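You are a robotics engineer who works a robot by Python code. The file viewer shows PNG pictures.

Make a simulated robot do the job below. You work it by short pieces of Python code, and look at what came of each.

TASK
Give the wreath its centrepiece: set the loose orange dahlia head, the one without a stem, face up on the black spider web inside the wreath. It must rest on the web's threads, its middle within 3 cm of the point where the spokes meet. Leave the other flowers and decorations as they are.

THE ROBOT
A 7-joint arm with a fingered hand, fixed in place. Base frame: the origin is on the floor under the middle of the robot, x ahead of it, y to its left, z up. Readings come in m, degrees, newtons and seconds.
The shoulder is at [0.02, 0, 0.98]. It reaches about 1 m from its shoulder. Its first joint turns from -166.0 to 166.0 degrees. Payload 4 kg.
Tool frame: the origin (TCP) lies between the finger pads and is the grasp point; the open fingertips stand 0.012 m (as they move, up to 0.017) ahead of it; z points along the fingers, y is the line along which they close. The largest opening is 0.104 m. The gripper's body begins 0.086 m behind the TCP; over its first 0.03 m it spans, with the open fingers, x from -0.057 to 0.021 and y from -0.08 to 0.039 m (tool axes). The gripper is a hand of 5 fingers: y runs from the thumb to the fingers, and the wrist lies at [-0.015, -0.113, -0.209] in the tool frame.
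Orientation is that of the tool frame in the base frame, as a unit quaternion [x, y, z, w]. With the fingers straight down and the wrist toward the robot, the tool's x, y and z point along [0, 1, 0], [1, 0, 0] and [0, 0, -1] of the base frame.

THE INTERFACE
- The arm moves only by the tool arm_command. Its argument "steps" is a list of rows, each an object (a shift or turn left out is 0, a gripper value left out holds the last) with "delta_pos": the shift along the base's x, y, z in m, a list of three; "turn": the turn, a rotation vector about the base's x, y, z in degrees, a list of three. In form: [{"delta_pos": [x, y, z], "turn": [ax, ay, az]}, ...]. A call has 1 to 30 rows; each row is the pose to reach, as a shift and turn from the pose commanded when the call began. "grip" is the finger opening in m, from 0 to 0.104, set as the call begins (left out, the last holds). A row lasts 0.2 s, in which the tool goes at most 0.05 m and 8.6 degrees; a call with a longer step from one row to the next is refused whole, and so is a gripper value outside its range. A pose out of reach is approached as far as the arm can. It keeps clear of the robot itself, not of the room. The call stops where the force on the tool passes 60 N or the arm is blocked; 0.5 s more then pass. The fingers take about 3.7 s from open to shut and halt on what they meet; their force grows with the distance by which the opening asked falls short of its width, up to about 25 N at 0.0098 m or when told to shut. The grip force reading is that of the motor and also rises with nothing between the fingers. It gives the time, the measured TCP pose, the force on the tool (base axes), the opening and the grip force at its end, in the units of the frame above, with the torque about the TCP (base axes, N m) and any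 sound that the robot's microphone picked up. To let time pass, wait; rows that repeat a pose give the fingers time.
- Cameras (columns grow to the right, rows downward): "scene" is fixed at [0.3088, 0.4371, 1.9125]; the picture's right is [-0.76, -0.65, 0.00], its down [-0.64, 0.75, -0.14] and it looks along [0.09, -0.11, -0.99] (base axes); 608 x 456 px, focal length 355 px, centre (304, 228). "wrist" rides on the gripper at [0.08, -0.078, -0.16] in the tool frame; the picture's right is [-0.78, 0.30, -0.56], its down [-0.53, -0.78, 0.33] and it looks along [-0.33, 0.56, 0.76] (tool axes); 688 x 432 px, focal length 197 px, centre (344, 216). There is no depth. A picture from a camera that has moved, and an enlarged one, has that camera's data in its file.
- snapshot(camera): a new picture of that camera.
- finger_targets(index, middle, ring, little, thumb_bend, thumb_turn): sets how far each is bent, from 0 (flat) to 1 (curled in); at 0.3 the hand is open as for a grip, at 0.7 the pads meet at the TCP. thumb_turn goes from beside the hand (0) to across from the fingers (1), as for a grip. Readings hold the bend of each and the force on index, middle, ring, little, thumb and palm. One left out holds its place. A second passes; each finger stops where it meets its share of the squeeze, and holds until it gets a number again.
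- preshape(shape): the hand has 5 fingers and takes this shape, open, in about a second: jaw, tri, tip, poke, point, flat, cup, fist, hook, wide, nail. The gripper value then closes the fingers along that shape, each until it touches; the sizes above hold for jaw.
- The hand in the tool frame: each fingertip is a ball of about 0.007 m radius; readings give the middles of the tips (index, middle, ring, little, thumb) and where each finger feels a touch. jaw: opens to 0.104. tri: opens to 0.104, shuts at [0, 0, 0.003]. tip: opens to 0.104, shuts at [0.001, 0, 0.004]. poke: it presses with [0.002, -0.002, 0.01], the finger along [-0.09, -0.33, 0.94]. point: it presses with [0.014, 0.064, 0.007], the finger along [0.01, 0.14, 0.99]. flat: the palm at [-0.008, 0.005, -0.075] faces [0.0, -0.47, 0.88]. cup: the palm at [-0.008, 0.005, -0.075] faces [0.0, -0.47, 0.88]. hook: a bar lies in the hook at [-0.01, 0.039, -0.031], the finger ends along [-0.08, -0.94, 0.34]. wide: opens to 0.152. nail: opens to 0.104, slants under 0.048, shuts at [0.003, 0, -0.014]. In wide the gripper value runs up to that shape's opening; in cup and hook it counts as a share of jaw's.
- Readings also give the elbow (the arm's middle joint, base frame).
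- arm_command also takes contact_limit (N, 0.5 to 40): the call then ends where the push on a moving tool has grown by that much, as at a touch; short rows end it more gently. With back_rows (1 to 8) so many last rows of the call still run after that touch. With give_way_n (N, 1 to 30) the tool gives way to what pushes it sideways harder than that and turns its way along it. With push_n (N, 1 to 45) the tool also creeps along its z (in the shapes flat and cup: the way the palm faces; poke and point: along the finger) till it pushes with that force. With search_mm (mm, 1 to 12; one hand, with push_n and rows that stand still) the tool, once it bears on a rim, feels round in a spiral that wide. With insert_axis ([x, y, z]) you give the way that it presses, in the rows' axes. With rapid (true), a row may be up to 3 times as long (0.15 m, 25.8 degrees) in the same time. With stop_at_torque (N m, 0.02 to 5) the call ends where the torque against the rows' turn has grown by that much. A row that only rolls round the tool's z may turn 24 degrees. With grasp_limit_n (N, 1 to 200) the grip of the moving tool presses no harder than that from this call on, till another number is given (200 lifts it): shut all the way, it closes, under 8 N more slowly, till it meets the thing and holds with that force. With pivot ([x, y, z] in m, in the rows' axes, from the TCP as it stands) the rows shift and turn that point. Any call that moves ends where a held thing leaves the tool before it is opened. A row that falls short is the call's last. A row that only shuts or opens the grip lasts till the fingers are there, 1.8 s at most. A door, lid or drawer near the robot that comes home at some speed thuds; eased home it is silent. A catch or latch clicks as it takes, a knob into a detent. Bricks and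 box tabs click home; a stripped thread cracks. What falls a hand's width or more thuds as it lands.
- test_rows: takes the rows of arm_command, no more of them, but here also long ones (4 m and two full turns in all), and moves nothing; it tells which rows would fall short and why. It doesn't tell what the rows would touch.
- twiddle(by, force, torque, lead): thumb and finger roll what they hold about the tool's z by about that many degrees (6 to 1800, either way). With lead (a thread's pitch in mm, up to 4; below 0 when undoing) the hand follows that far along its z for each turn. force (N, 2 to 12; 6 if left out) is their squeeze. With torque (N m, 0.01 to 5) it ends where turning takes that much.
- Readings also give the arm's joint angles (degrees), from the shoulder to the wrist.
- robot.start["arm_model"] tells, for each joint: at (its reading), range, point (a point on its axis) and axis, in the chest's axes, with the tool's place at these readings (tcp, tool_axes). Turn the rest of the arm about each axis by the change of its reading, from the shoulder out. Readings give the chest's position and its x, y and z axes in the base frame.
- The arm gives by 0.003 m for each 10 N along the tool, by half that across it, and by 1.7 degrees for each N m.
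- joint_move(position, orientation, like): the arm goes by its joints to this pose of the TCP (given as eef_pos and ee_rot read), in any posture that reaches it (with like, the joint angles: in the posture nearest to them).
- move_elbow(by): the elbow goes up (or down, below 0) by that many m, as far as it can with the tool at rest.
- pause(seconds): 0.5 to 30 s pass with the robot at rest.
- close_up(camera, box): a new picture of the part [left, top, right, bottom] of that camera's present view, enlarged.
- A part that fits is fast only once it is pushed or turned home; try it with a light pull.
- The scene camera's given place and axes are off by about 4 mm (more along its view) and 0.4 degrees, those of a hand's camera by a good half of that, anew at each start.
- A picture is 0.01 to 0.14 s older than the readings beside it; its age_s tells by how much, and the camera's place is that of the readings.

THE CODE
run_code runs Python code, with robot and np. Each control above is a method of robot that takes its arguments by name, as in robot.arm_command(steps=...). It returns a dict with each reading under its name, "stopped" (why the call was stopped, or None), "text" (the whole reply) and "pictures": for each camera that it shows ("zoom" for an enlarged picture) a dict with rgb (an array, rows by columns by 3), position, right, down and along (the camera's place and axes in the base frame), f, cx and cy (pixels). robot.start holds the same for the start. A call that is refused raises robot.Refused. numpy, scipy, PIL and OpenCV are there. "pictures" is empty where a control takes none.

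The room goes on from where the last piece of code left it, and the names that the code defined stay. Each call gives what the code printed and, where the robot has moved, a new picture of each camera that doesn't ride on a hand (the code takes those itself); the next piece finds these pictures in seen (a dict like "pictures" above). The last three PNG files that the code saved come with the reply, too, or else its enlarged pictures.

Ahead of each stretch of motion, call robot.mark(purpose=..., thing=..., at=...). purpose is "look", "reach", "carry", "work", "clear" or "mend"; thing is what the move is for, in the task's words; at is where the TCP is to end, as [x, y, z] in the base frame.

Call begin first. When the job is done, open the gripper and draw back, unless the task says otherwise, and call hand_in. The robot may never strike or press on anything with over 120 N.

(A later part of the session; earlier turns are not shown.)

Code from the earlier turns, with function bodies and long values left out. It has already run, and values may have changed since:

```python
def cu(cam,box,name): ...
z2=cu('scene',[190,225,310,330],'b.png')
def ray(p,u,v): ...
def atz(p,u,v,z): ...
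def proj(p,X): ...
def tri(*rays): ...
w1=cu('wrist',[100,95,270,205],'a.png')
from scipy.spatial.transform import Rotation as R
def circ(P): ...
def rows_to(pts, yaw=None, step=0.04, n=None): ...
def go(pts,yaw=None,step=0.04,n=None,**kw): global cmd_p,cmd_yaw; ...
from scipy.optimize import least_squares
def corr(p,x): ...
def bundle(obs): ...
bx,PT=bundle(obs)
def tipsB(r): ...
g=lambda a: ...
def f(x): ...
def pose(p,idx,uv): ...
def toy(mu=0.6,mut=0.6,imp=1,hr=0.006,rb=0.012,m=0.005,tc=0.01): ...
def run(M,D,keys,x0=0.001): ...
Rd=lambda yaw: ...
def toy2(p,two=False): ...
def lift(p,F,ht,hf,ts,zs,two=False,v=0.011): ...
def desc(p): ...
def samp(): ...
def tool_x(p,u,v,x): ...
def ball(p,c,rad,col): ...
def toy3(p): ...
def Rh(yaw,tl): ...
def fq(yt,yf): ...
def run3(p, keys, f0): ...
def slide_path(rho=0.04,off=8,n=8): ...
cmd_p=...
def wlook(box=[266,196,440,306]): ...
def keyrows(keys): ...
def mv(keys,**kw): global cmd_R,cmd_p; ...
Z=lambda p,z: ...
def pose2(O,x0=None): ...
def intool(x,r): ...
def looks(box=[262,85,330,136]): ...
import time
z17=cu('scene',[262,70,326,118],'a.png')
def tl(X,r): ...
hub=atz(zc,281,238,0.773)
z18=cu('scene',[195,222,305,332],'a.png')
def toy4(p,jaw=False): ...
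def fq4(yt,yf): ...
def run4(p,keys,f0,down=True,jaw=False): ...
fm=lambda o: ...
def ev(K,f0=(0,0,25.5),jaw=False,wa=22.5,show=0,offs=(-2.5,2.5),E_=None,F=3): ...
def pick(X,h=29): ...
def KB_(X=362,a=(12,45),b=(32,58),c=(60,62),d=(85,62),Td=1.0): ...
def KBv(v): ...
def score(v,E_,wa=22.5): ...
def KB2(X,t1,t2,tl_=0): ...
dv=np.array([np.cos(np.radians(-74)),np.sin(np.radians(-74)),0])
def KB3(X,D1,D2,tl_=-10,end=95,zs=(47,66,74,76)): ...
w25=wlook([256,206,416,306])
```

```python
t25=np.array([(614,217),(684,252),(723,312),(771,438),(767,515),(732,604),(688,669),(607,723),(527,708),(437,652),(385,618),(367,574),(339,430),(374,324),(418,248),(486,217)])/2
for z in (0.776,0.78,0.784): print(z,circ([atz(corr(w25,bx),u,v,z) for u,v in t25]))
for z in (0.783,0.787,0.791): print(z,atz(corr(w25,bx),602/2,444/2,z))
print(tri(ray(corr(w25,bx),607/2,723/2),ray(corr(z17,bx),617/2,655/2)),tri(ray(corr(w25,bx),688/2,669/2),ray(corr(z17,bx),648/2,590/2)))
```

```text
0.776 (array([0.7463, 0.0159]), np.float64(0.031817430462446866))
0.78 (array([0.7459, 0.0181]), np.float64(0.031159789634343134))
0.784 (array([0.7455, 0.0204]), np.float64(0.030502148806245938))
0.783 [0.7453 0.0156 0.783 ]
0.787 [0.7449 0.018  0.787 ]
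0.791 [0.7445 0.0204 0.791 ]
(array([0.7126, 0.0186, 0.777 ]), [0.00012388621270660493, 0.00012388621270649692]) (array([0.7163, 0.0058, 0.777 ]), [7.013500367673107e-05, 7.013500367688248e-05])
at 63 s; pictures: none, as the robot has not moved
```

```python
robot.mark(purpose='reach',thing='loose orange dahlia head',at=[0.746,0.017,0.7755])
r=mv([((0.746,0.017,0.79),Rh(-35,0),2),((0.746,0.017,0.7755),Rh(-35,0),3)])
r=mv([((0.746,0.017,0.7755),Rh(-35,0),1)],grip=0.048,grasp_limit_n=2)
w26=wlook([266,196,426,296])
```

```text
t: 64.1
eef_pos: [0.7442, 0.0175, 0.7754]
ee_rot: [0.887, 0.462, 0.001, 0.002]
force: [0.2, 0.5, -0.5]
ft_torque: [0.01, 0.0, -0.02]
opening: 0.0767
grasp_force: 0.1
shape: tri
bend: [0.41, 0.41, 0.95, 0.96, 0.41, 0.99]
finger forces: [0.1, 0.0, 0.0, 0.0, 0.0, 0.0]
fingertips: [[0.0088, 0.0452, 0.0033], [-0.0089, 0.0451, 0.0037], [-0.0249, -0.007, -0.0561], [-0.0354, -0.0083, -0.0621], [0.0001, -0.0455, 0.0029]]
joint angles: [8.5, 58.2, 27.1, 68.9, -71.7, 45.7, 84.8]
elbow: [0.3413, -0.0462, 1.1821]
joints allow a turn about the tool's z of: [70.0, -130.0]
chest position: [-0.0007, 0.0009, 0.9801]
chest axes: [[1.0, 0.0, 0.0], [0.0, 1.0, 0.0], [0.0, 0.0, 1.0]]
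[[ 0.7863 -0.0012  0.7723]
 [ 0.7761 -0.0157  0.7719]
 [ 0.707   0.0437  0.7723]]
t: 65.5
eef_pos: [0.7441, 0.0174, 0.7753]
ee_rot: [0.887, 0.462, 0.001, 0.002]
force: [-0.3, -0.9, 0.4]
mean force: [0.09, 0.04, 0.02]
ft_torque: [0.0, 0.01, -0.01]
opening: 0.046
grasp_force: 1.4
shape: tri
bend: [0.51, 0.52, 0.97, 0.98, 0.52, 1.0]
finger forces: [0.2, 0.0, 0.1, 0.0, 0.2, 0.0]
fingertips: [[0.0092, 0.0311, 0.0043], [-0.0087, 0.0295, 0.0036], [-0.0247, -0.0067, -0.0583], [-0.0362, -0.0077, -0.0641], [0.0006, -0.0308, 0.0031]]
joint angles: [8.5, 58.2, 27.1, 68.9, -71.6, 45.7, 84.8]
elbow: [0.3419, -0.0463, 1.1804]
joints allow a turn about the tool's z of: [70.0, -130.0]
chest position: [-0.0007, 0.0009, 0.9801]
chest axes: [[1.0, 0.0, 0.0], [0.0, 1.0, 0.0], [0.0, 0.0, 1.0]]
[[ 0.7749  0.0071  0.7711]
 [ 0.7633 -0.0066  0.7718]
 [ 0.7192  0.0355  0.7721]]
b.png (432, 688, 3) {'position': array([0.7279, 0.127 , 0.9341]), 'right': array([-0.2052, -0.8037,  0.5584]), 'down': array([-0.9422,  0.0079, -0.335 ]), 'along': array([ 0.2648, -0.5949, -0.759 ]), 'f': 846.5, 'cx': 335.4, 'cy': 87.0, 'age_s': 0.091}
at 66 s; pictures: scene, b.png
```

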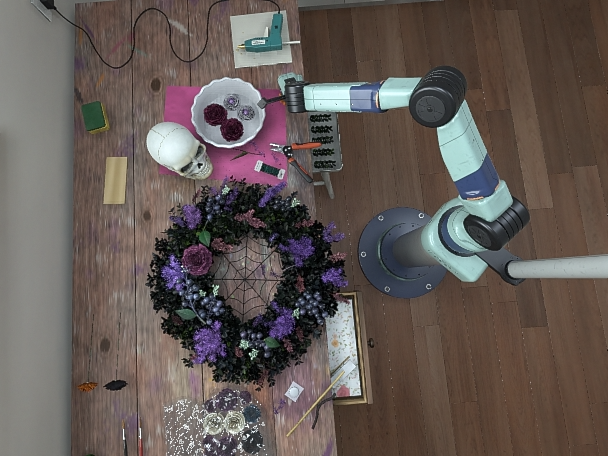

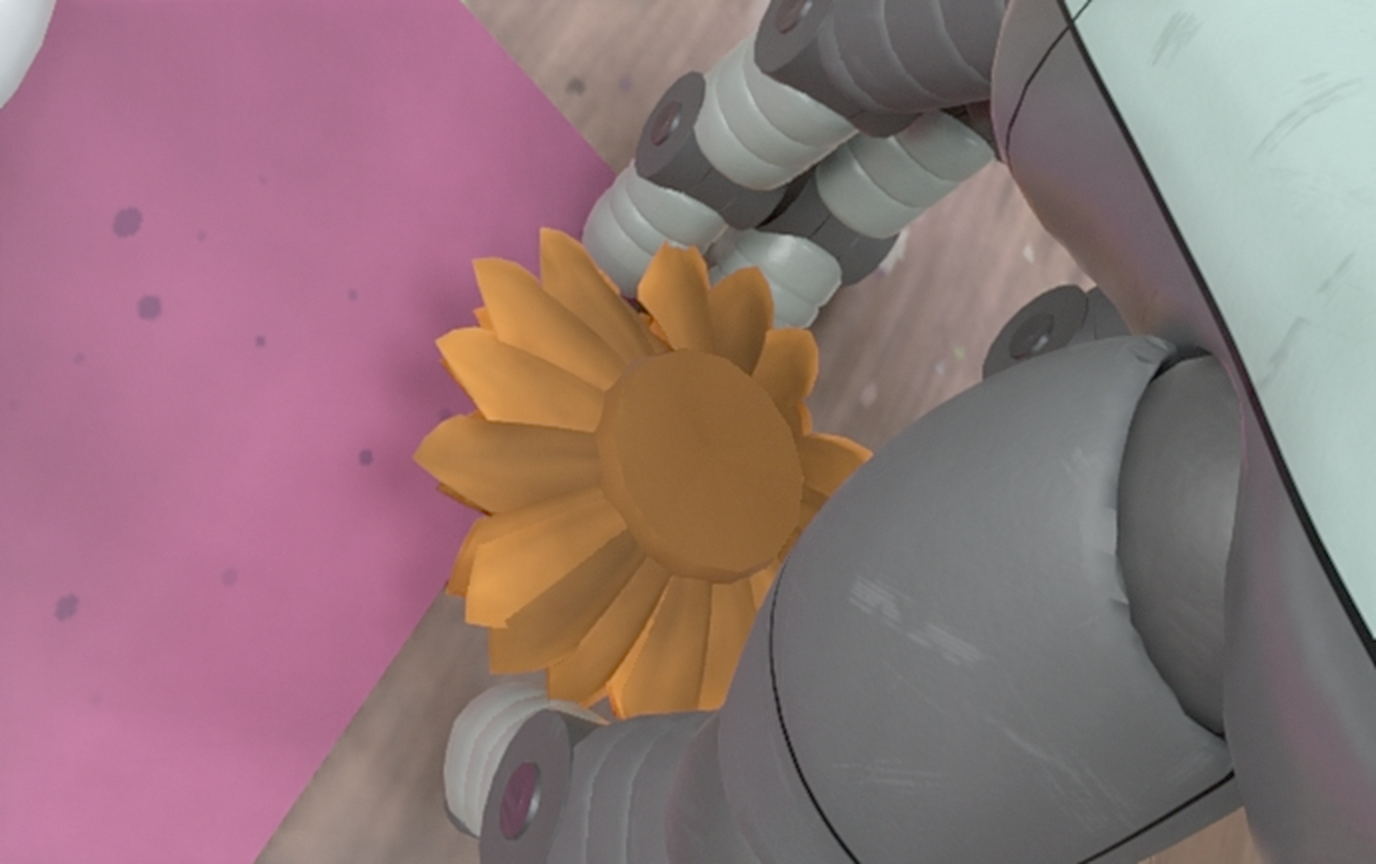

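```python
P25=np.array([atz(corr(w25,bx),u,v,0.778) for u,v in t25]+[atz(corr(w25,bx),301,222,0.7855)]);c25=np.array([0.746,0.017,0.778])
def pose3(O,x0):
    def f(x): return np.concatenate([proj(corr(p,bx),c25+x[:3]+R.from_rotvec(x[3:]).apply(P25[i]-c25))-np.array(q)/2 for p,i,q in O])
    s=least_squares(f,x0,loss='soft_l1',f_scale=2);x=s.x
    Q=R.from_quat(r['ee_rot']).inv()
    print('cost',round(s.cost,1),'centre',c25+x[:3],'back axis',R.from_rotvec(x[3:]).apply([0,0,1]),'in tool',Q.apply(c25+x[:3]-r['eef_pos']),Q.apply(R.from_rotvec(x[3:]).apply([0,0,1])));return x
x26=pose3([(w26,i,q) for i,q in ((15,(542,228)),(14,(473,260)),(13,(435,341)),(12,(413,458)),(11,(466,622)),(10,(490,672)),(3,(873,456)),(16,(710,460)))],np.zeros(6))
robot.mark(purpose='carry',thing='loose orange dahlia head',at=[0.746,0.02,0.81])
r=mv([((0.746,0.017,0.779),Rh(-35,0),1),((0.746,0.017,0.786),Rh(-35,0),1),((0.746,0.02,0.806),Rh(-35,0),2),((0.746,0.02,0.81),Rh(-35,0),1)])
w27=wlook([266,196,426,296])
```

```text
cost 4.3 centre [0.7466 0.0149 0.78  ] back axis [ 0.1198 -0.0138  0.9927] in tool [-0.0006  0.0035 -0.0047] [ 0.0573  0.1105 -0.9922]
t: 67.0
eef_pos: [0.7456, 0.0214, 0.8086]
ee_rot: [0.887, 0.462, 0.001, 0.002]
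force: [-0.6, 0.6, -0.4]
ft_torque: [0.03, 0.03, -0.04]
opening: 0.0457
grasp_force: 0.8
shape: tri
bend: [0.52, 0.52, 0.96, 0.97, 0.53, 1.0]
finger forces: [0.0, 0.0, 0.0, 0.1, 0.0, 0.1]
fingertips: [[0.0092, 0.0311, 0.0043], [-0.0087, 0.0295, 0.0036], [-0.0252, -0.0071, -0.0562], [-0.0358, -0.0079, -0.0625], [0.0006, -0.0308, 0.0031]]
joint angles: [8.8, 55.5, 28.4, 68.4, -68.8, 48.0, 81.5]
elbow: [0.3311, -0.0484, 1.1964]
joints allow a turn about the tool's z of: [70.0, -130.0]
chest position: [-0.0007, 0.0009, 0.9801]
chest axes: [[1.0, 0.0, 0.0], [0.0, 1.0, 0.0], [0.0, 0.0, 1.0]]
[[ 0.7764  0.0111  0.8044]
 [ 0.7648 -0.0026  0.8051]
 [ 0.7207  0.0395  0.8054]]
b.png (432, 688, 3) {'position': array([0.7271, 0.131 , 0.9689]), 'right': array([-0.2048, -0.8046,  0.5574]), 'down': array([-0.942 ,  0.0072, -0.3356]), 'along': array([ 0.2659, -0.5937, -0.7594]), 'f': 846.5, 'cx': 335.4, 'cy': 87.0, 'age_s': 0.093}
at 67 s; pictures: scene, b.png
```

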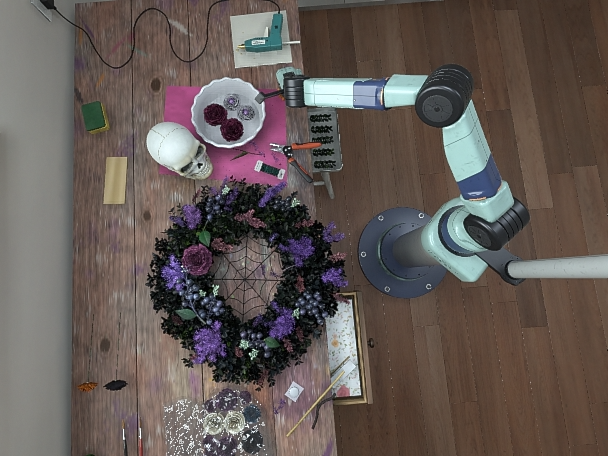

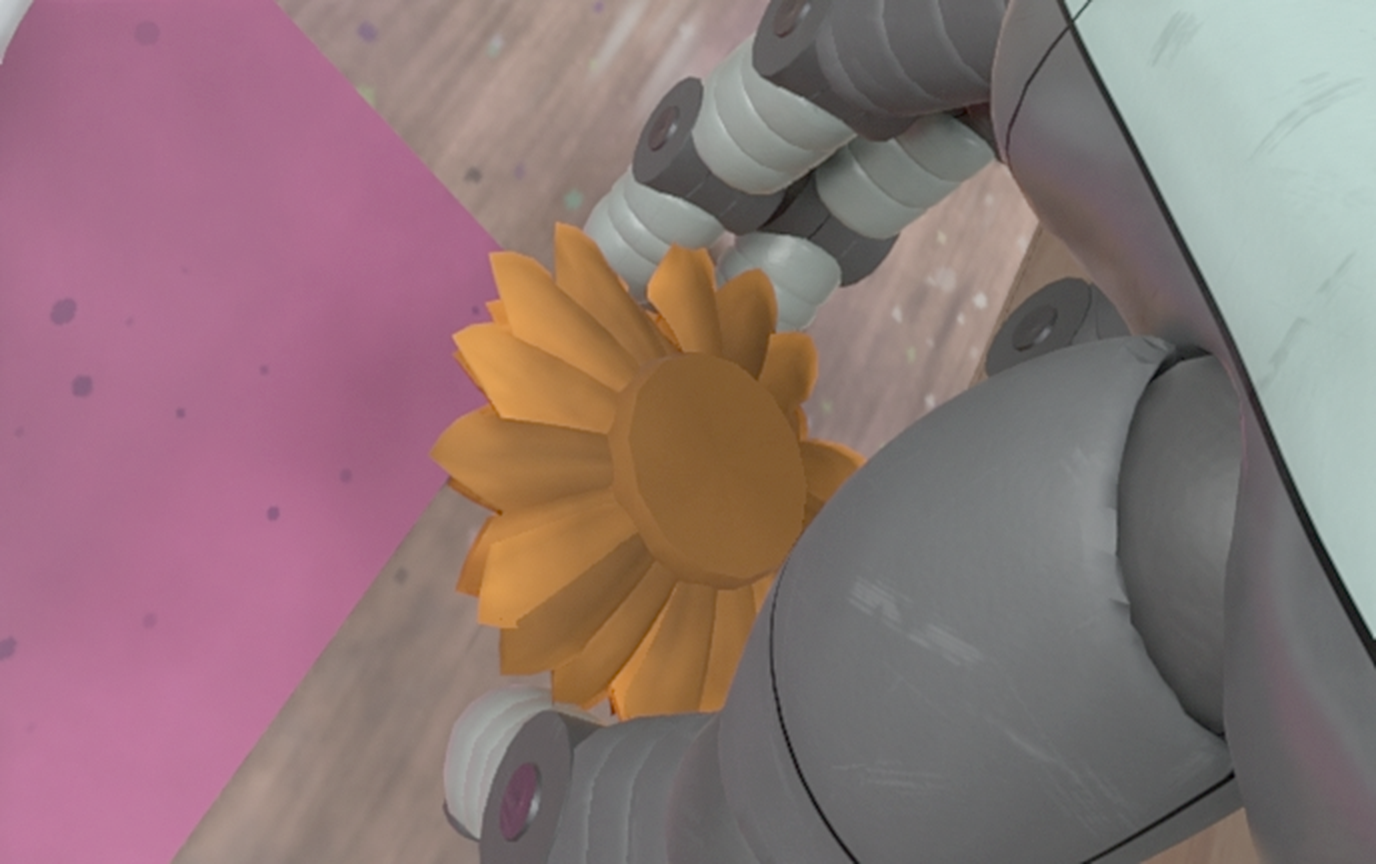

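```python
x27=pose3([(w27,i,q) for i,q in ((15,(557,223)),(14,(490,253)),(13,(452,336)),(12,(430,456)),(11,(478,622)),(10,(501,673)),(3,(866,460)),(16,(718,464)))],x26)
time.sleep(2)
w28=wlook([266,196,426,296])
print(np.abs(w28['rgb'].astype(float)-w27['rgb']).mean())
```

```text
cost 3.7 centre [0.7459 0.018  0.8141] back axis [ 0.055  -0.0721  0.9959] in tool [-0.0026  0.0022 -0.0055] [-0.0276  0.0909 -0.9955]
b.png (432, 688, 3) {'position': array([0.7271, 0.131 , 0.9689]), 'right': array([-0.2048, -0.8046,  0.5574]), 'down': array([-0.942 ,  0.0072, -0.3356]), 'along': array([ 0.2659, -0.5937, -0.7594]), 'f': 846.5, 'cx': 335.4, 'cy': 87.0, 'age_s': 0.093}
5.238188163939133
at 67 s; pictures: b.png
```

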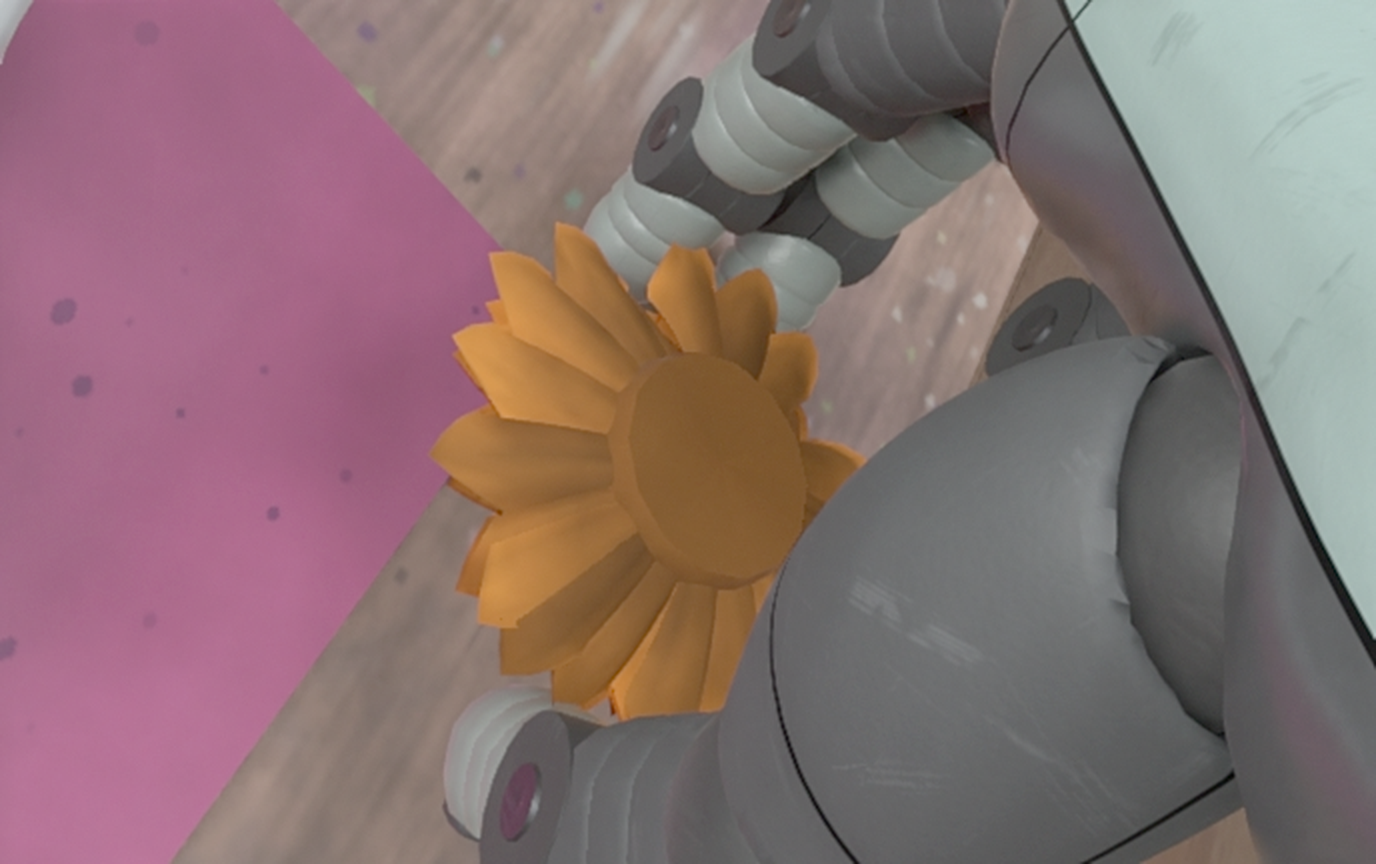

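```python
def Rh3(yaw,tl_,roll): return Rh(yaw,tl_)*R.from_euler('y',-roll,degrees=True)  # roll>0: index side lower
print(Rh3(0,0,5).apply([1,0,0]))
st=hub+0.058*dv
CP=[cmd_p,np.array([0.735,0.04,0.95]),np.array([0.66,0.17,0.99]),Z(st,1.02),Z(st,0.97),Z(st,0.87)]
def bez(P,t):
    Q=list(P)
    while len(Q)>1: Q=[(1-t)*a+t*b for a,b in zip(Q[:-1],Q[1:])]
    return Q[0]
C=np.array([bez(CP,t) for t in np.linspace(0,1,500)]);s=np.r_[0,np.cumsum(np.linalg.norm(np.diff(C,axis=0),axis=1))]
keys=[]
for i in range(1,31):
    t=i/30;ee=0.15*t+0.85*(3*t*t-2*t**3)
    q=np.array([np.interp(ee*s[-1],s,C[:,k]) for k in range(3)])
    keys.append((q,Rh3(-35-37*ee**1.5,-7*ee**2,5*min(1,i/5)),1))
print([(round(np.hypot(*(k[0]-hub)[:2]),2),round(k[0][2],3)) for k in keys])
tt=robot.test_rows(steps=keyrows(keys))['text'];print(tt)
if tt.startswith('every'):
    robot.mark(purpose='carry',thing='loose orange dahlia head',at=[float(a) for a in Z(st,0.87)])
    r=mv(keys)
    w29=wlook([216,166,456,316])
    z19=cu('scene',[195,205,345,318],'a.png')
```

```text
[ 0.      0.9962 -0.0872]
[(np.float64(0.62), np.float64(0.815)), (np.float64(0.62), np.float64(0.824)), (np.float64(0.62), np.float64(0.836)), (np.float64(0.61), np.float64(0.851)), (np.float64(0.6), np.float64(0.867)), (np.float64(0.59), np.float64(0.884)), (np.float64(0.57), np.float64(0.9)), (np.float64(0.55), np.float64(0.914)), (np.float64(0.52), np.float64(0.927)), (np.float64(0.5), np.float64(0.939)), (np.float64(0.47), np.float64(0.949)), (np.float64(0.44), np.float64(0.957)), (np.float64(0.41), np.float64(0.965)), (np.float64(0.37), np.float64(0.971)), (np.float64(0.34), np.float64(0.975)), (np.float64(0.31), np.float64(0.979)), (np.float64(0.27), np.float64(0.981)), (np.float64(0.24), np.float64(0.982)), (np.float64(0.21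), np.float64(0.982)), (np.float64(0.18), np.float64(0.98)), (np.float64(0.15), np.float64(0.976)), (np.float64(0.12), np.float64(0.97)), (np.float64(0.1), np.float64(0.96)), (np.float64(0.08), np.float64(0.947)), (np.float64(0.07), np.float64(0.93)), (np.float64(0.06), np.float64(0.913)), (np.float64(0.06), np.float64(0.897)), (np.float64(0.06), np.float64(0.885)), (np.float64(0.06), np.float64(0.875)), (np.float64(0.06), np.float64(0.87))]
every row is in reach
fingertips at the last pose, as now bent (base frame): [[0.484, 0.486, 0.862], [0.467, 0.482, 0.864], [0.448, 0.506, 0.929], [0.438, 0.503, 0.937], [0.457, 0.542, 0.871]]
t: 73.4
eef_pos: [0.4671, 0.5117, 0.8697]
ee_rot: [0.984, 0.16, -0.051, -0.052]
force: [0.3, -0.5, -0.7]
ft_torque: [0.02, 0.02, -0.01]
opening: 0.0457
grasp_force: 0.7
shape: tri
bend: [0.52, 0.52, 0.96, 0.97, 0.53, 1.0]
finger forces: [0.0, 0.0, 0.1, 0.0, 0.0, 0.0]
fingertips: [[0.0092, 0.0311, 0.0043], [-0.0087, 0.0295, 0.0036], [-0.0252, -0.0071, -0.0562], [-0.0358, -0.0079, -0.0625], [0.0006, -0.0308, 0.0031]]
joint angles: [-47.5, 69.9, 32.6, 26.7, -50.4, 110.6, 128.2]
elbow: [0.2609, 0.265, 1.1134]
joints allow a turn about the tool's z of: [0.0, -230.0]
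chest position: [-0.0007, 0.0009, 0.9801]
chest axes: [[1.0, 0.0, 0.0], [0.0, 1.0, 0.0], [0.0, 0.0, 1.0]]
[[0.4849 0.4857 0.861 ]
 [0.4676 0.4814 0.8634]
 [0.4578 0.5412 0.8702]]
b.png (432, 688, 3) {'position': array([0.538 , 0.598 , 1.0307]), 'right': array([-0.5752, -0.5742,  0.5825]), 'down': array([-0.7843,  0.5895, -0.1933]), 'along': array([-0.2324, -0.5681, -0.7894]), 'f': 564.3, 'cx': 366.9, 'cy': 144.3, 'age_s': 0.097}
a.png (456, 608, 3) {'position': array([0.3088, 0.4371, 1.9125]), 'right': array([-0.7606, -0.6492,  0.    ]), 'down': array([-0.6429,  0.7533, -0.139 ]), 'along': array([ 0.0902, -0.1057, -0.9903]), 'f': 1434.3, 'cx': 441.2, 'cy': 92.8, 'age_s': 0.081}
at 73 s; pictures: scene, b.png, a.png
```

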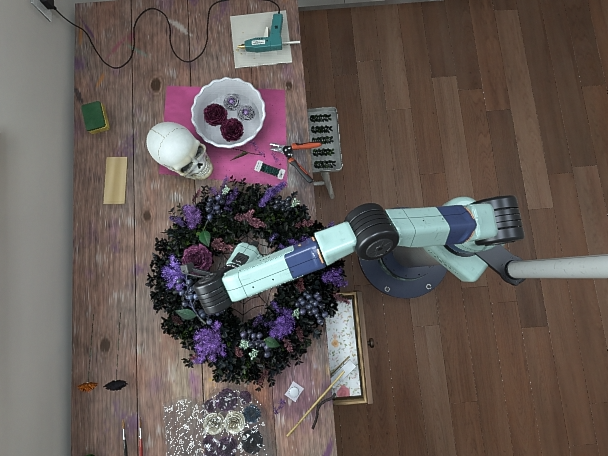

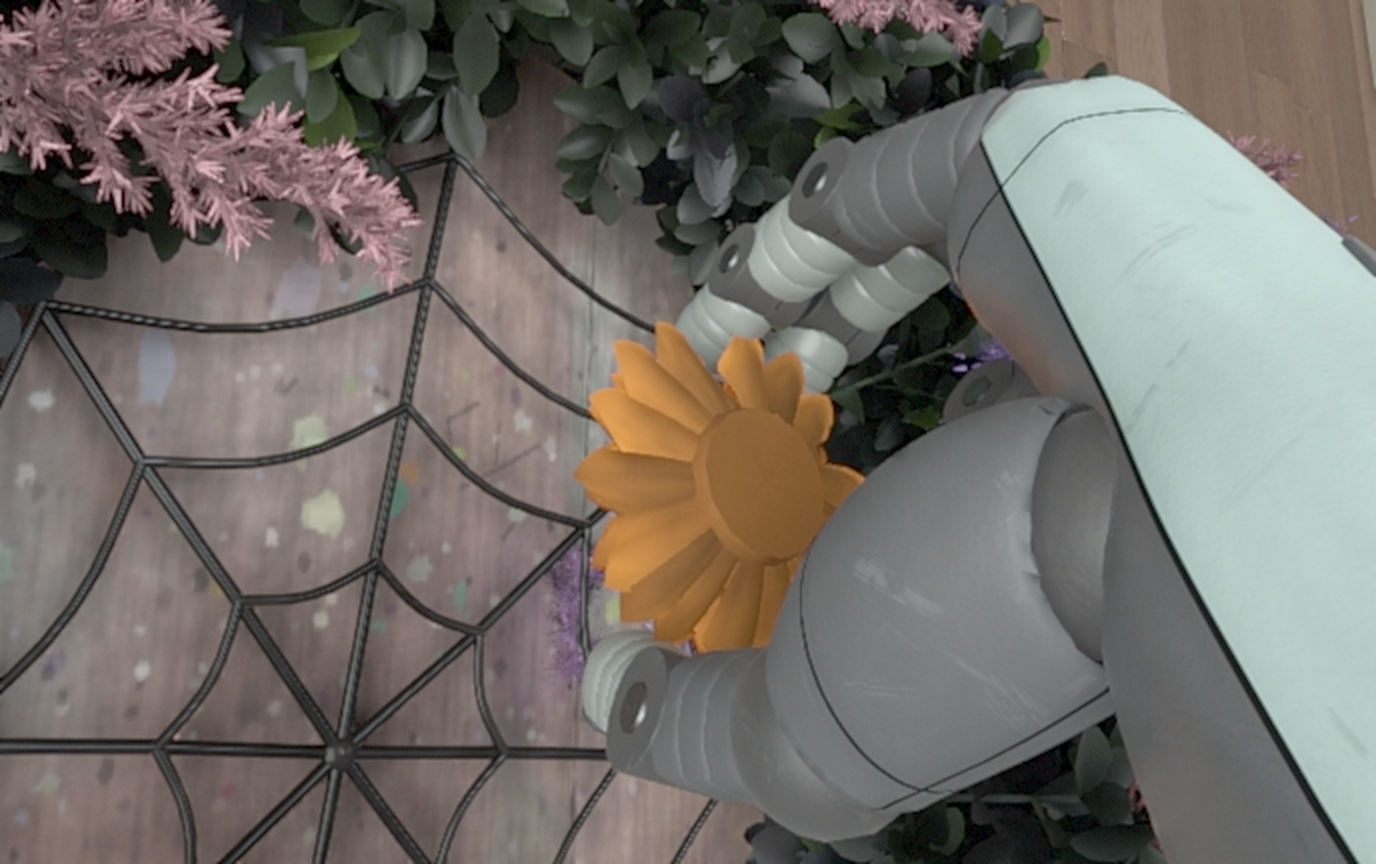

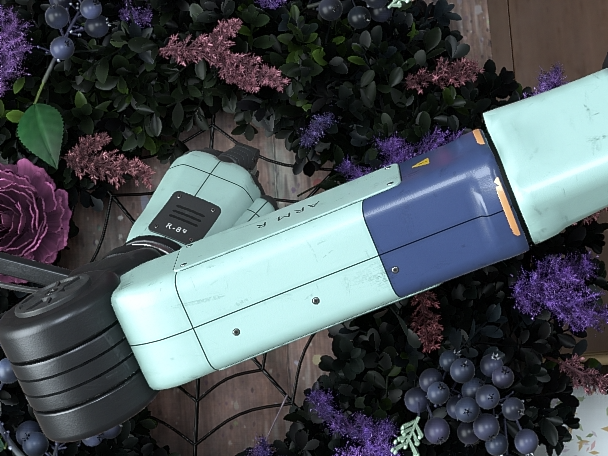

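```python
for nm,a,b,c in (('hub',(340,754),(320,215),(281,238)),('r1',(376,565),(419,226),(285,184)),('r1b',(480,632),(393,267),(321,201)),('r2',(408,408),(498,234),(288,135)),('r2b',(586,524),(463,314),(357,165))):
    print(nm,tri(ray(corr(w29,bx),a[0]/2,a[1]/2),ray(corr(w1,bx),*b),ray(corr(z2,bx),*c)),atz(corr(w29,bx),a[0]/2,a[1]/2,0.772))
zt=0.7615
def K3(xf,z,D,yaw=-72,tl_=-10,roll=0):
    # xf: fingertip distance from hub (mm) along dv; z as in the toy model
    return (Z(hub+dv*(xf-D/2)/1000,zt+(z+D/2*np.sin(np.radians(-tl_)))/1000),Rh3(yaw,tl_,roll))
for yaw,t2 in ((-72,-10),(-72,-15),(-70,-13)):
    ks=[K3(88,27,60,yaw),K3(88,27,74,yaw),K3(79,46,74,yaw),K3(59,64,74,yaw),K3(36,72,74,yaw,t2),K3(15,73,60,yaw,t2),K3(-5,73,50,yaw,t2)]
    print(yaw,t2,robot.test_rows(steps=keyrows([k+(1,) for k in ks]))['text'].split('\n')[0])
```

```text
hub (array([0.4511, 0.5677, 0.7715]), [0.0009126929910915257, 0.000348201260080104, 0.0006262076412821773]) [0.4517 0.5669 0.772 ]
r1 (array([0.4754, 0.5365, 0.7718]), [0.0008629299180415883, 0.00015923500029721134, 0.0007078269493931646]) [0.476  0.5359 0.772 ]
r1b (array([0.4468, 0.5292, 0.7731]), [0.0008164828030209322, 0.0007374002663945555, 0.0005069498812637113]) [0.4471 0.5285 0.772 ]
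r2 (array([0.4973, 0.5083, 0.7731]), [0.0009387348614372786, 0.0004879249400352925, 0.0004617948829510095]) [0.4978 0.5072 0.772 ]
r2b (array([0.4448, 0.4924, 0.7726]), [0.00137037314453873, 0.0009535372022580383, 0.0012138491507392333]) [0.4458 0.4915 0.772 ]
-72 -10 would fall short: row 7 (row 7: joint 4 at its end (1 is at the shoulder); short by 0.015 m and 0.0 degrees; no clear posture reaches the last pose from here; it does with the tool turned by [29.0, 9.0, 0.0] degrees about the base axes)
-72 -15 every row is in reach
-70 -13 every row is in reach
at 73 s; pictures: scene
```

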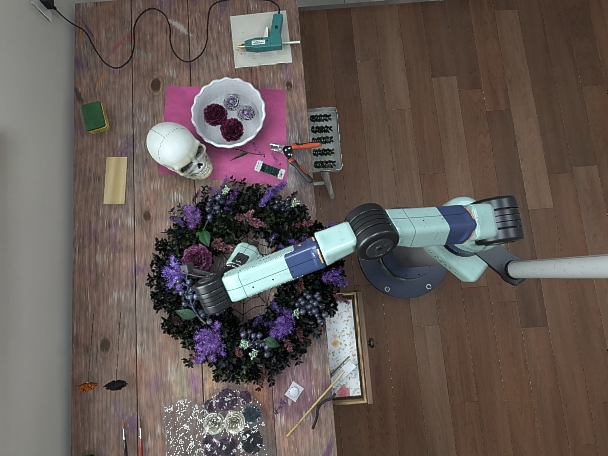

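```python
hub=np.array([0.4513,0.5674,0.772])
k0=K3(86,26,60)
robot.mark(purpose='carry',thing='loose orange dahlia head',at=[float(a) for a in k0[0]])
r=mv([K3(86,40,60,roll=2)+(5,)])
if not r['stopped']: r=mv([k0+(3,)],contact_limit=3)
if not r['stopped']: r=mv([K3(88,25.5,74)+(3,)],grip=0.060)
w30=wlook([216,176,456,326])
```

```text
t: 74.9
eef_pos: [0.4654, 0.5123, 0.8056]
ee_rot: [0.983, 0.159, -0.032, -0.081]
force: [-0.3, 0.0, -0.3]
ft_torque: [0.01, 0.03, 0.01]
opening: 0.0457
grasp_force: 0.3
shape: tri
bend: [0.52, 0.52, 0.96, 0.97, 0.53, 1.0]
finger forces: [0.0, 0.1, 0.0, 0.1, 0.0, 0.1]
fingertips: [[0.0092, 0.0311, 0.0043], [-0.0087, 0.0295, 0.0036], [-0.0252, -0.0071, -0.0562], [-0.0358, -0.0079, -0.0625], [0.0006, -0.0308, 0.0031]]
joint angles: [-43.8, 69.9, 34.7, 38.1, -50.3, 99.4, 136.2]
elbow: [0.2796, 0.2456, 1.1083]
joints allow a turn about the tool's z of: [20.0, -250.0]
chest position: [-0.0007, 0.0009, 0.9801]
chest axes: [[1.0, 0.0, 0.0], [0.0, 1.0, 0.0], [0.0, 0.0, 1.0]]
[[0.4833 0.4867 0.7957]
 [0.4659 0.4825 0.7974]
 [0.4562 0.5418 0.8077]]
t: 75.9
eef_pos: [0.4666, 0.514, 0.7916]
ee_rot: [0.984, 0.155, -0.014, -0.086]
force: [0.7, 0.1, 0.2]
ft_torque: [-0.02, 0.0, -0.02]
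opening: 0.0457
grasp_force: 0.5
shape: tri
bend: [0.52, 0.52, 0.96, 0.97, 0.53, 1.0]
finger forces: [0.0, 0.0, 0.0, 0.0, 0.0, 0.0]
fingertips: [[0.0092, 0.0311, 0.0043], [-0.0087, 0.0295, 0.0036], [-0.0252, -0.0071, -0.0562], [-0.0358, -0.0079, -0.0625], [0.0006, -0.0308, 0.0031]]
joint angles: [-43.4, 69.5, 34.1, 41.3, -50.7, 95.9, 139.2]
elbow: [0.28, 0.2462, 1.1149]
joints allow a turn about the tool's z of: [30.0, -250.0]
chest position: [-0.0007, 0.0009, 0.9801]
chest axes: [[1.0, 0.0, 0.0], [0.0, 1.0, 0.0], [0.0, 0.0, 1.0]]
[[0.4845 0.4884 0.782 ]
 [0.4671 0.4843 0.7829]
 [0.4577 0.5436 0.7939]]
t: 77.1
eef_pos: [0.4637, 0.5179, 0.794]
ee_rot: [0.984, 0.155, -0.014, -0.086]
force: [-0.2, 0.9, 0.5]
ft_torque: [0.02, -0.02, -0.02]
opening: 0.0607
grasp_force: 0.0
shape: tri
bend: [0.47, 0.47, 0.95, 0.96, 0.47, 1.0]
finger forces: [0.0, 0.0, 0.0, 0.0, 0.1, 0.1]
fingertips: [[0.009, 0.0369, 0.0039], [-0.0088, 0.0369, 0.0036], [-0.0253, -0.0075, -0.0556], [-0.0357, -0.0082, -0.0619], [0.0003, -0.0379, 0.0031]]
joint angles: [-44.1, 69.8, 34.0, 40.4, -50.6, 96.4, 139.2]
elbow: [0.2746, 0.2465, 1.1116]
joints allow a turn about the tool's z of: [30.0, -250.0]
chest position: [-0.0007, 0.0009, 0.9801]
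chest axes: [[1.0, 0.0, 0.0], [0.0, 1.0, 0.0], [0.0, 0.0, 1.0]]
[[0.4832 0.4867 0.7837]
 [0.4663 0.4812 0.7841]
 [0.4523 0.554  0.7975]]
b.png (432, 688, 3) {'position': array([0.5261, 0.5886, 0.9653]), 'right': array([-0.6193, -0.6085,  0.4961]), 'down': array([-0.7619,  0.6183, -0.1927]), 'along': array([-0.1895, -0.4973, -0.8466]), 'f': 564.3, 'cx': 366.9, 'cy': 115.7, 'age_s': 0.083}
at 77 s; pictures: scene, b.png
```

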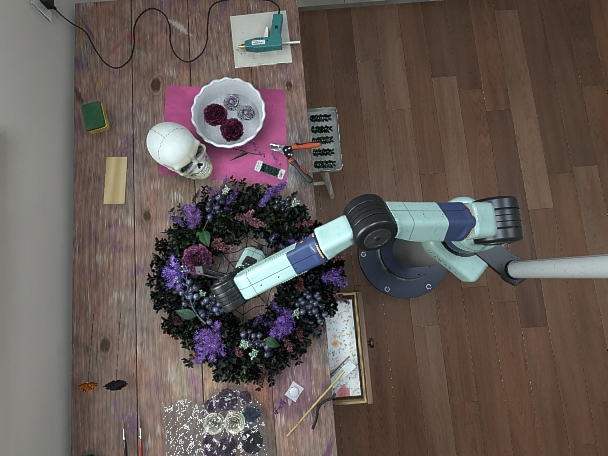

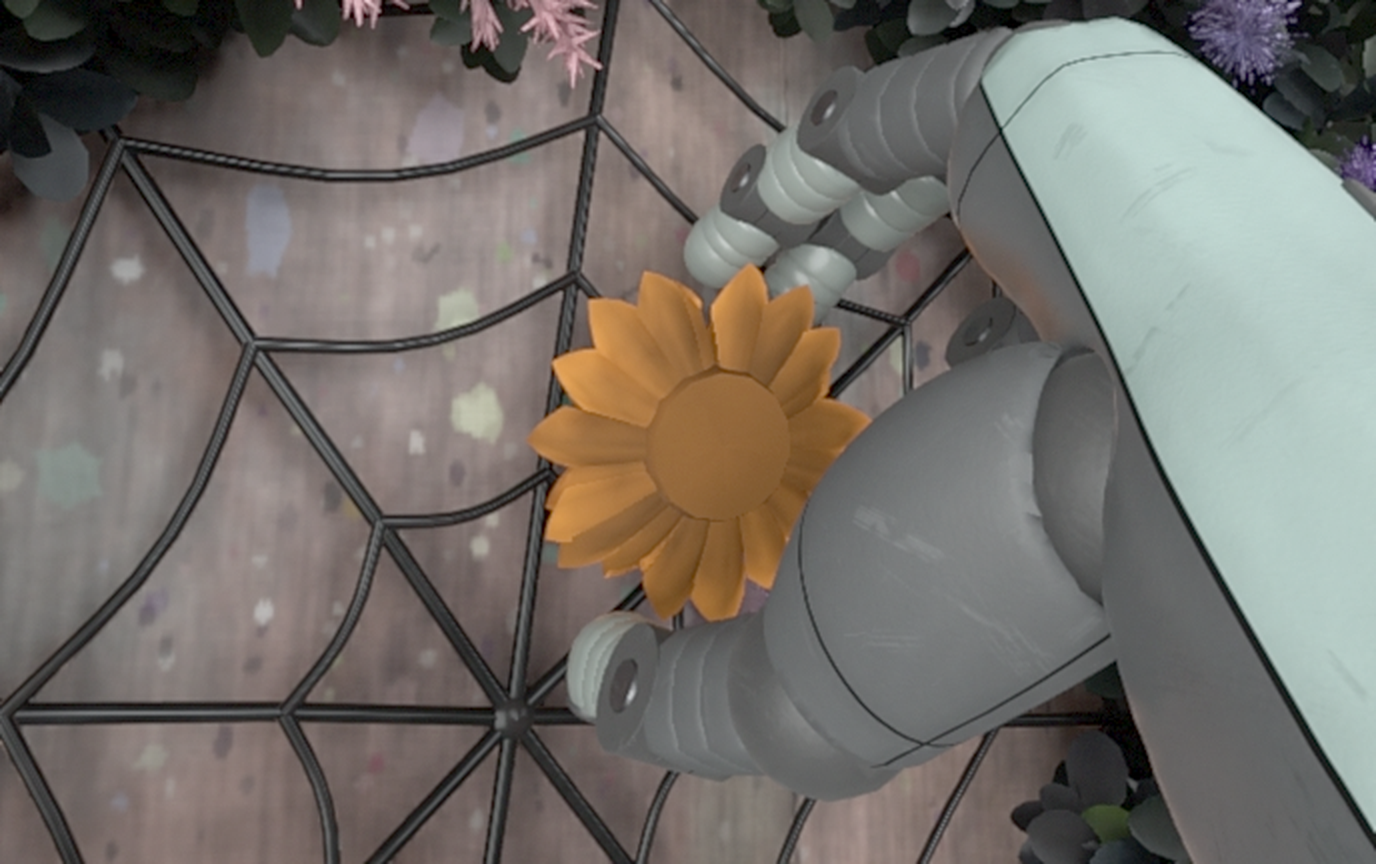

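```python
lat=np.array([-dv[1],dv[0],0])
def webc(x):
    c=c25+x[:3]-hub;a=R.from_rotvec(x[3:]).apply([0,0,1])
    print('along',round(c@dv*1000,1),'lat',round(c@lat*1000,1),'z over table',round((c[2]+hub[2]-zt)*1000,1),'back axis',np.round([a@dv,a@lat,a[2]],2))
    print('tips',[np.round([(t-hub)@dv*1000,(t-hub)@lat*1000,(t[2]-zt)*1000]) for t in tipsB(r)[[0,1,4]]])
x30=pose3([(w30,i,q) for i,q in ((0,(752,264)),(1,(809,287)),(2,(840,329)),(15,(644,272)),(14,(588,299)),(13,(551,363)),(12,(527,440)),(11,(545,537)),(10,(559,566)),(3,(871,420)),(8,(666,618)),(16,(722,446)))],np.r_[0.466-0.746,0.515-0.017,0.01,0,0,-0.65]);webc(x30)
robot.mark(purpose='work',thing='loose orange dahlia head',at=[float(a) for a in K3(58,62,74,tl_=-13)[0]])
r=mv([K3(79,45,74)+(3,),K3(58,62,74,tl_=-13)+(4,)])
w31=wlook([216,176,456,326])
```

```text
cost 14.8 centre [0.4634 0.5151 0.7884] back axis [0.0229 0.3073 0.9513] in tool [-0.0012  0.0035  0.005 ] [ 0.1154 -0.4462 -0.8875]
along 53.6 lat -2.8 z over table 26.9 back axis [-0.29  0.11  0.95]
tips [array([86.,  8., 22.]), array([87., -9., 23.]), array([13., -3., 36.])]
t: 78.9
eef_pos: [0.4574, 0.5481, 0.8324]
ee_rot: [0.982, 0.156, -0.017, -0.11]
force: [-0.2, 0.7, -0.8]
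ft_torque: [0.0, -0.05, 0.0]
opening: 0.0608
grasp_force: 0.1
shape: tri
bend: [0.47, 0.47, 0.95, 0.96, 0.47, 1.0]
finger forces: [0.1, 0.1, 0.0, 0.0, 0.0, 0.0]
fingertips: [[0.009, 0.0369, 0.0039], [-0.0088, 0.0369, 0.0036], [-0.0253, -0.0075, -0.0556], [-0.0357, -0.0082, -0.0619], [0.0003, -0.0379, 0.0031]]
joint angles: [-47.3, 70.2, 34.4, 32.0, -49.0, 100.5, 136.4]
elbow: [0.2604, 0.2609, 1.1096]
joints allow a turn about the tool's z of: [10.0, -240.0]
chest position: [-0.0007, 0.0009, 0.9801]
chest axes: [[1.0, 0.0, 0.0], [0.0, 1.0, 0.0], [0.0, 0.0, 1.0]]
[[0.4768 0.5175 0.8204]
 [0.4599 0.5119 0.8207]
 [0.446  0.584  0.8378]]
b.png (432, 688, 3) {'position': array([0.5199, 0.6098, 1.0048]), 'right': array([-0.6112, -0.6324,  0.476 ]), 'down': array([-0.7656,  0.6249, -0.153 ]), 'along': array([-0.2007, -0.4579, -0.866 ]), 'f': 564.3, 'cx': 366.9, 'cy': 115.7, 'age_s': 0.101}
at 79 s; pictures: scene, b.png
```

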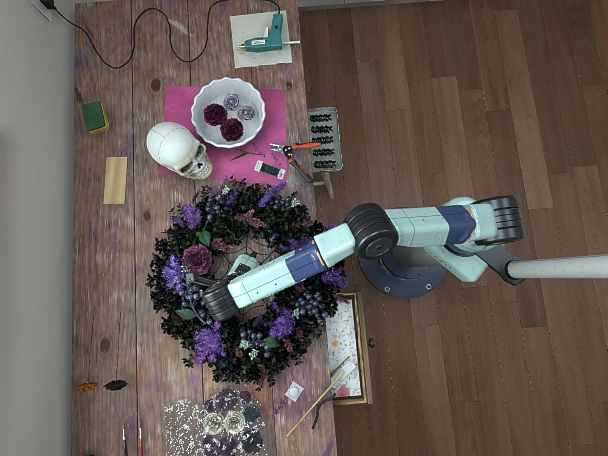

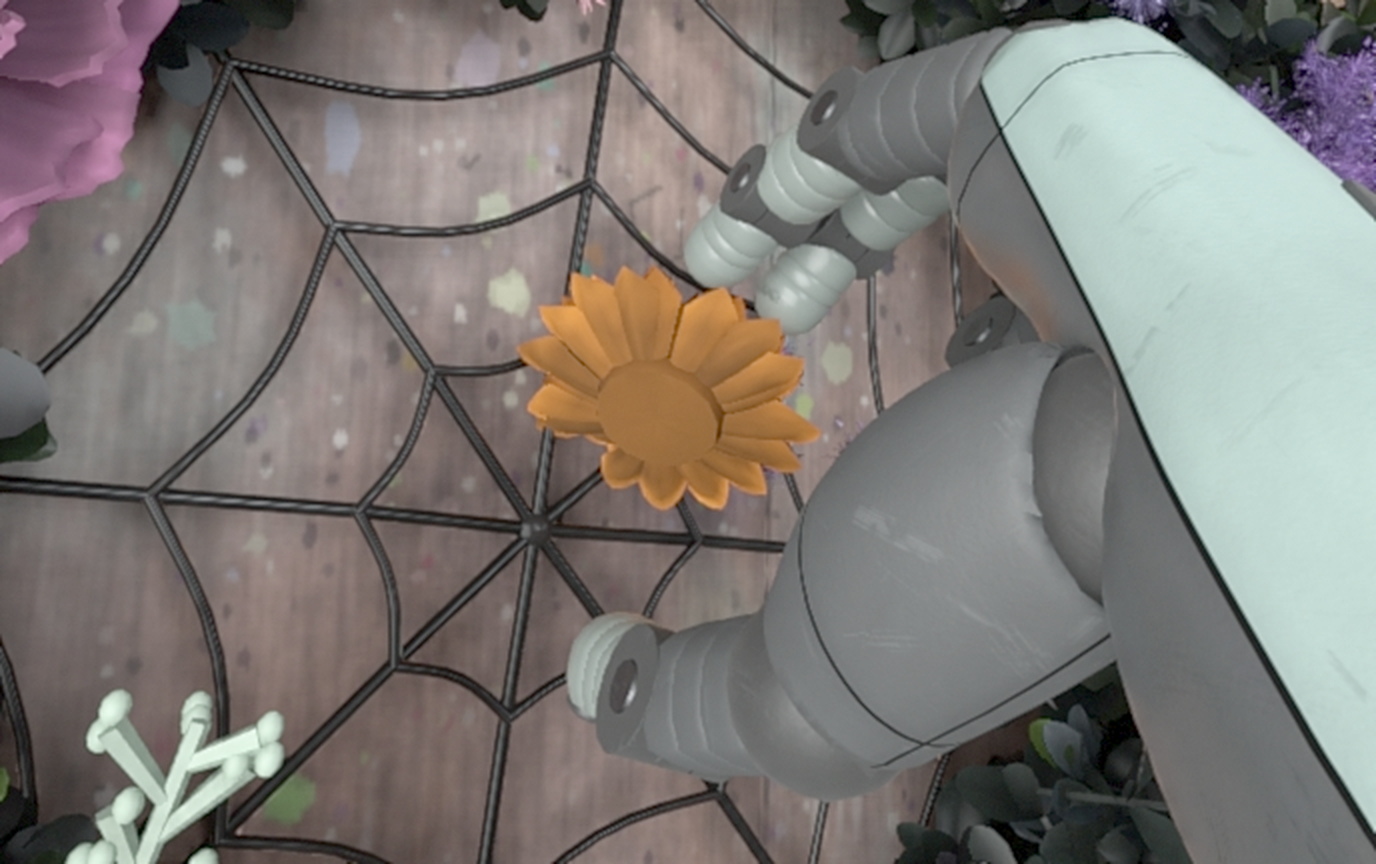

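```python
x31=pose3([(w31,i,q) for i,q in ((0,(724,289)),(1,(778,322)),(2,(805,360)),(15,(623,266)),(14,(573,272)),(13,(540,309)),(12,(517,348)),(11,(526,406)),(3,(820,435)),(4,(802,470)),(5,(767,494)),(6,(722,509)),(7,(665,510)),(16,(657,414)))],np.r_[x30[:3]+[-0.005,0.02,0.005],(R.from_rotvec(-0.6*lat)*R.from_rotvec(x30[3:])).as_rotvec()]);webc(x31)
Q=c25+x31[:3]+R.from_rotvec(x31[3:]).apply(P25-c25)
print(np.round(np.c_[(Q-hub)@dv,(Q-hub)@lat,Q[:,2]-zt]*1000))
```

```text
cost 24.1 centre [0.4586 0.5366 0.8023] back axis [-0.1198  0.8774  0.4646] in tool [-0.0025  0.0176  0.0268] [ 0.1583 -0.9525 -0.2603]
along 31.6 lat -1.5 z over table 40.8 back axis [-0.88  0.13  0.46]
tips [array([55., 11., 59.]), array([56., -7., 59.]), array([-17.,  -1.,  76.])]
[[ 47.   9.  67.]
 [ 47.  -3.  70.]
 [ 44. -12.  67.]
 [ 37. -26.  58.]
 [ 32. -30.  50.]
 [ 26. -31.  39.]
 [ 21. -29.  29.]
 [ 17. -22.  19.]
 [ 16. -12.  15.]
 [ 18.   1.  14.]
 [ 18.   9.  13.]
 [ 20.  13.  16.]
 [ 27.  25.  25.]
 [ 34.  28.  37.]
 [ 39.  29.  47.]
 [ 43.  24.  56.]
 [ 25.  -1.  44.]]
at 79 s; pictures: none, as the robot has not moved
```

```python
ks=[K3(42,69,62,tl_=-15)+(3,),K3(27,73,52,tl_=-16)+(3,),K3(11,73.5,52,tl_=-16)+(4,),K3(5,73,52,tl_=-16)+(2,)]
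tt=robot.test_rows(steps=keyrows(ks))['text'];print(tt)
assert tt.startswith('every')
robot.mark(purpose='work',thing='loose orange dahlia head',at=[float(a) for a in ks[-1][0]])
r=mv(ks,grip=0.038)
time.sleep(1.5)
w32=wlook([216,176,456,326])
```

```text
every row is in reach
fingertips at the last pose, as now bent (base frame): [[0.464, 0.558, 0.828], [0.447, 0.552, 0.828], [0.424, 0.572, 0.897], [0.414, 0.568, 0.904], [0.434, 0.623, 0.85]]
t: 81.8
eef_pos: [0.4451, 0.5872, 0.8416]
ee_rot: [0.978, 0.155, -0.02, -0.138]
force: [0.6, -0.5, 0.0]
ft_torque: [0.0, -0.02, 0.01]
opening: 0.0371
grasp_force: 0.1
shape: tri
bend: [0.55, 0.55, 0.95, 0.96, 0.56, 1.0]
finger forces: [0.1, 0.0, 0.0, 0.1, 0.0, 0.0]
fingertips: [[0.0082, 0.0264, 0.0036], [-0.0091, 0.026, 0.0044], [-0.0252, -0.0076, -0.0556], [-0.0357, -0.0082, -0.0619], [0.0003, -0.0275, 0.0027]]
joint angles: [-53.0, 75.4, 34.2, 17.9, -48.2, 104.3, 133.1]
elbow: [0.2392, 0.2945, 1.0759]
joints allow a turn about the tool's z of: [0.0, -230.0]
chest position: [-0.0007, 0.0009, 0.9801]
chest axes: [[1.0, 0.0, 0.0], [0.0, 1.0, 0.0], [0.0, 0.0, 1.0]]
[[0.4605 0.5666 0.8309]
 [0.4438 0.5618 0.8302]
 [0.437  0.6131 0.8466]]
b.png (432, 688, 3) {'position': array([0.5123, 0.641 , 1.0174]), 'right': array([-0.6051, -0.6564,  0.4505]), 'down': array([-0.7665,  0.6333, -0.1068]), 'along': array([-0.2152, -0.41  , -0.8863]), 'f': 564.3, 'cx': 366.9, 'cy': 115.7, 'age_s': 0.087}
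at 82 s; pictures: scene, b.png
```

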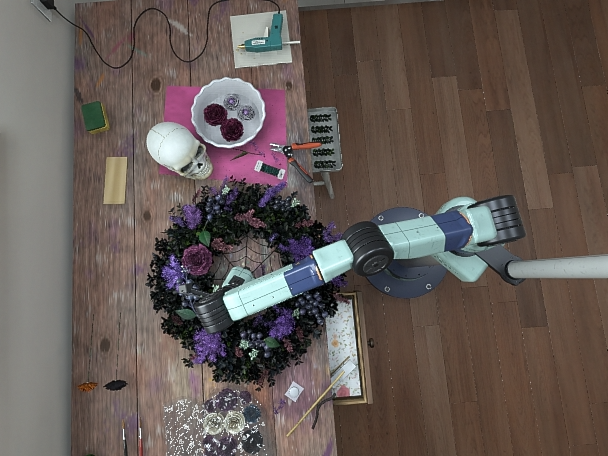

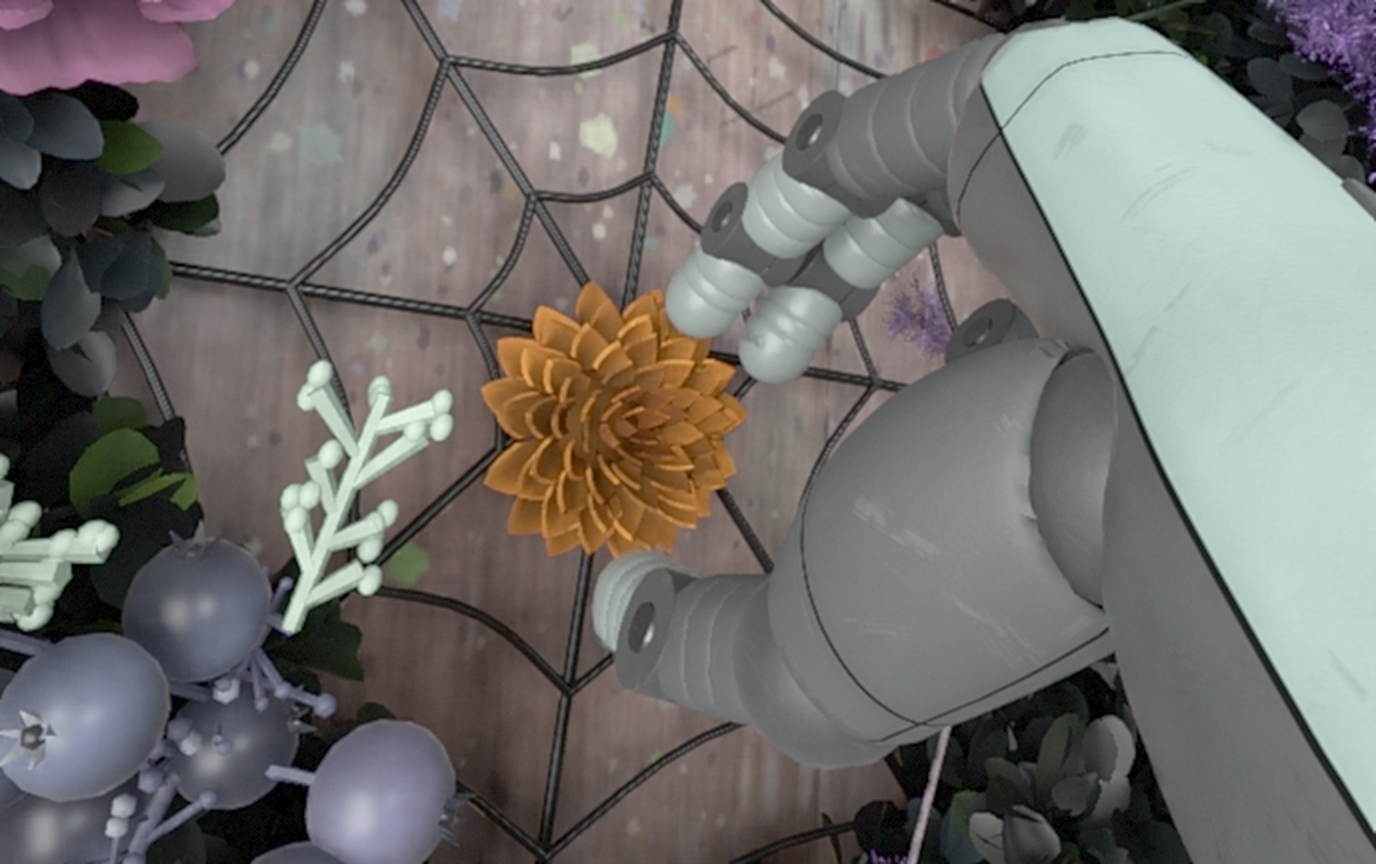

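```python
t32=np.array([(590,281),(540,305),(497,338),(480,390),(484,484),(508,533),(551,556),(695,529),(736,473),(748,415),(736,367),(662,289)])/2
L=lambda a,b:np.cross(np.r_[a,1.],np.r_[b,1.])
h=np.cross(L((292,286),(875,382)),L((674,36),(569,692)));h=h[:2]/h[2]/2
H=atz(corr(w32,bx),*h,0.772);print('hub',H)
for z in (0.776,0.781,0.785):
    c,rad=circ([atz(corr(w32,bx),u,v,z) for u,v in t32]);print(z,c,rad,c-H[:2],np.linalg.norm(c-H[:2]))
```

```text
hub [0.4513 0.5658 0.772 ]
0.776 [0.4402 0.5806] 0.032337689806588535 [-0.0111  0.0148] 0.018526282626137258
0.781 [0.4417 0.5818] 0.0316653806959469 [-0.0097  0.016 ] 0.01872524516711411
0.785 [0.4429 0.5828] 0.031127533407411964 [-0.0085  0.017 ] 0.019026728261982716
at 82 s; pictures: none, as the robot has not moved
```

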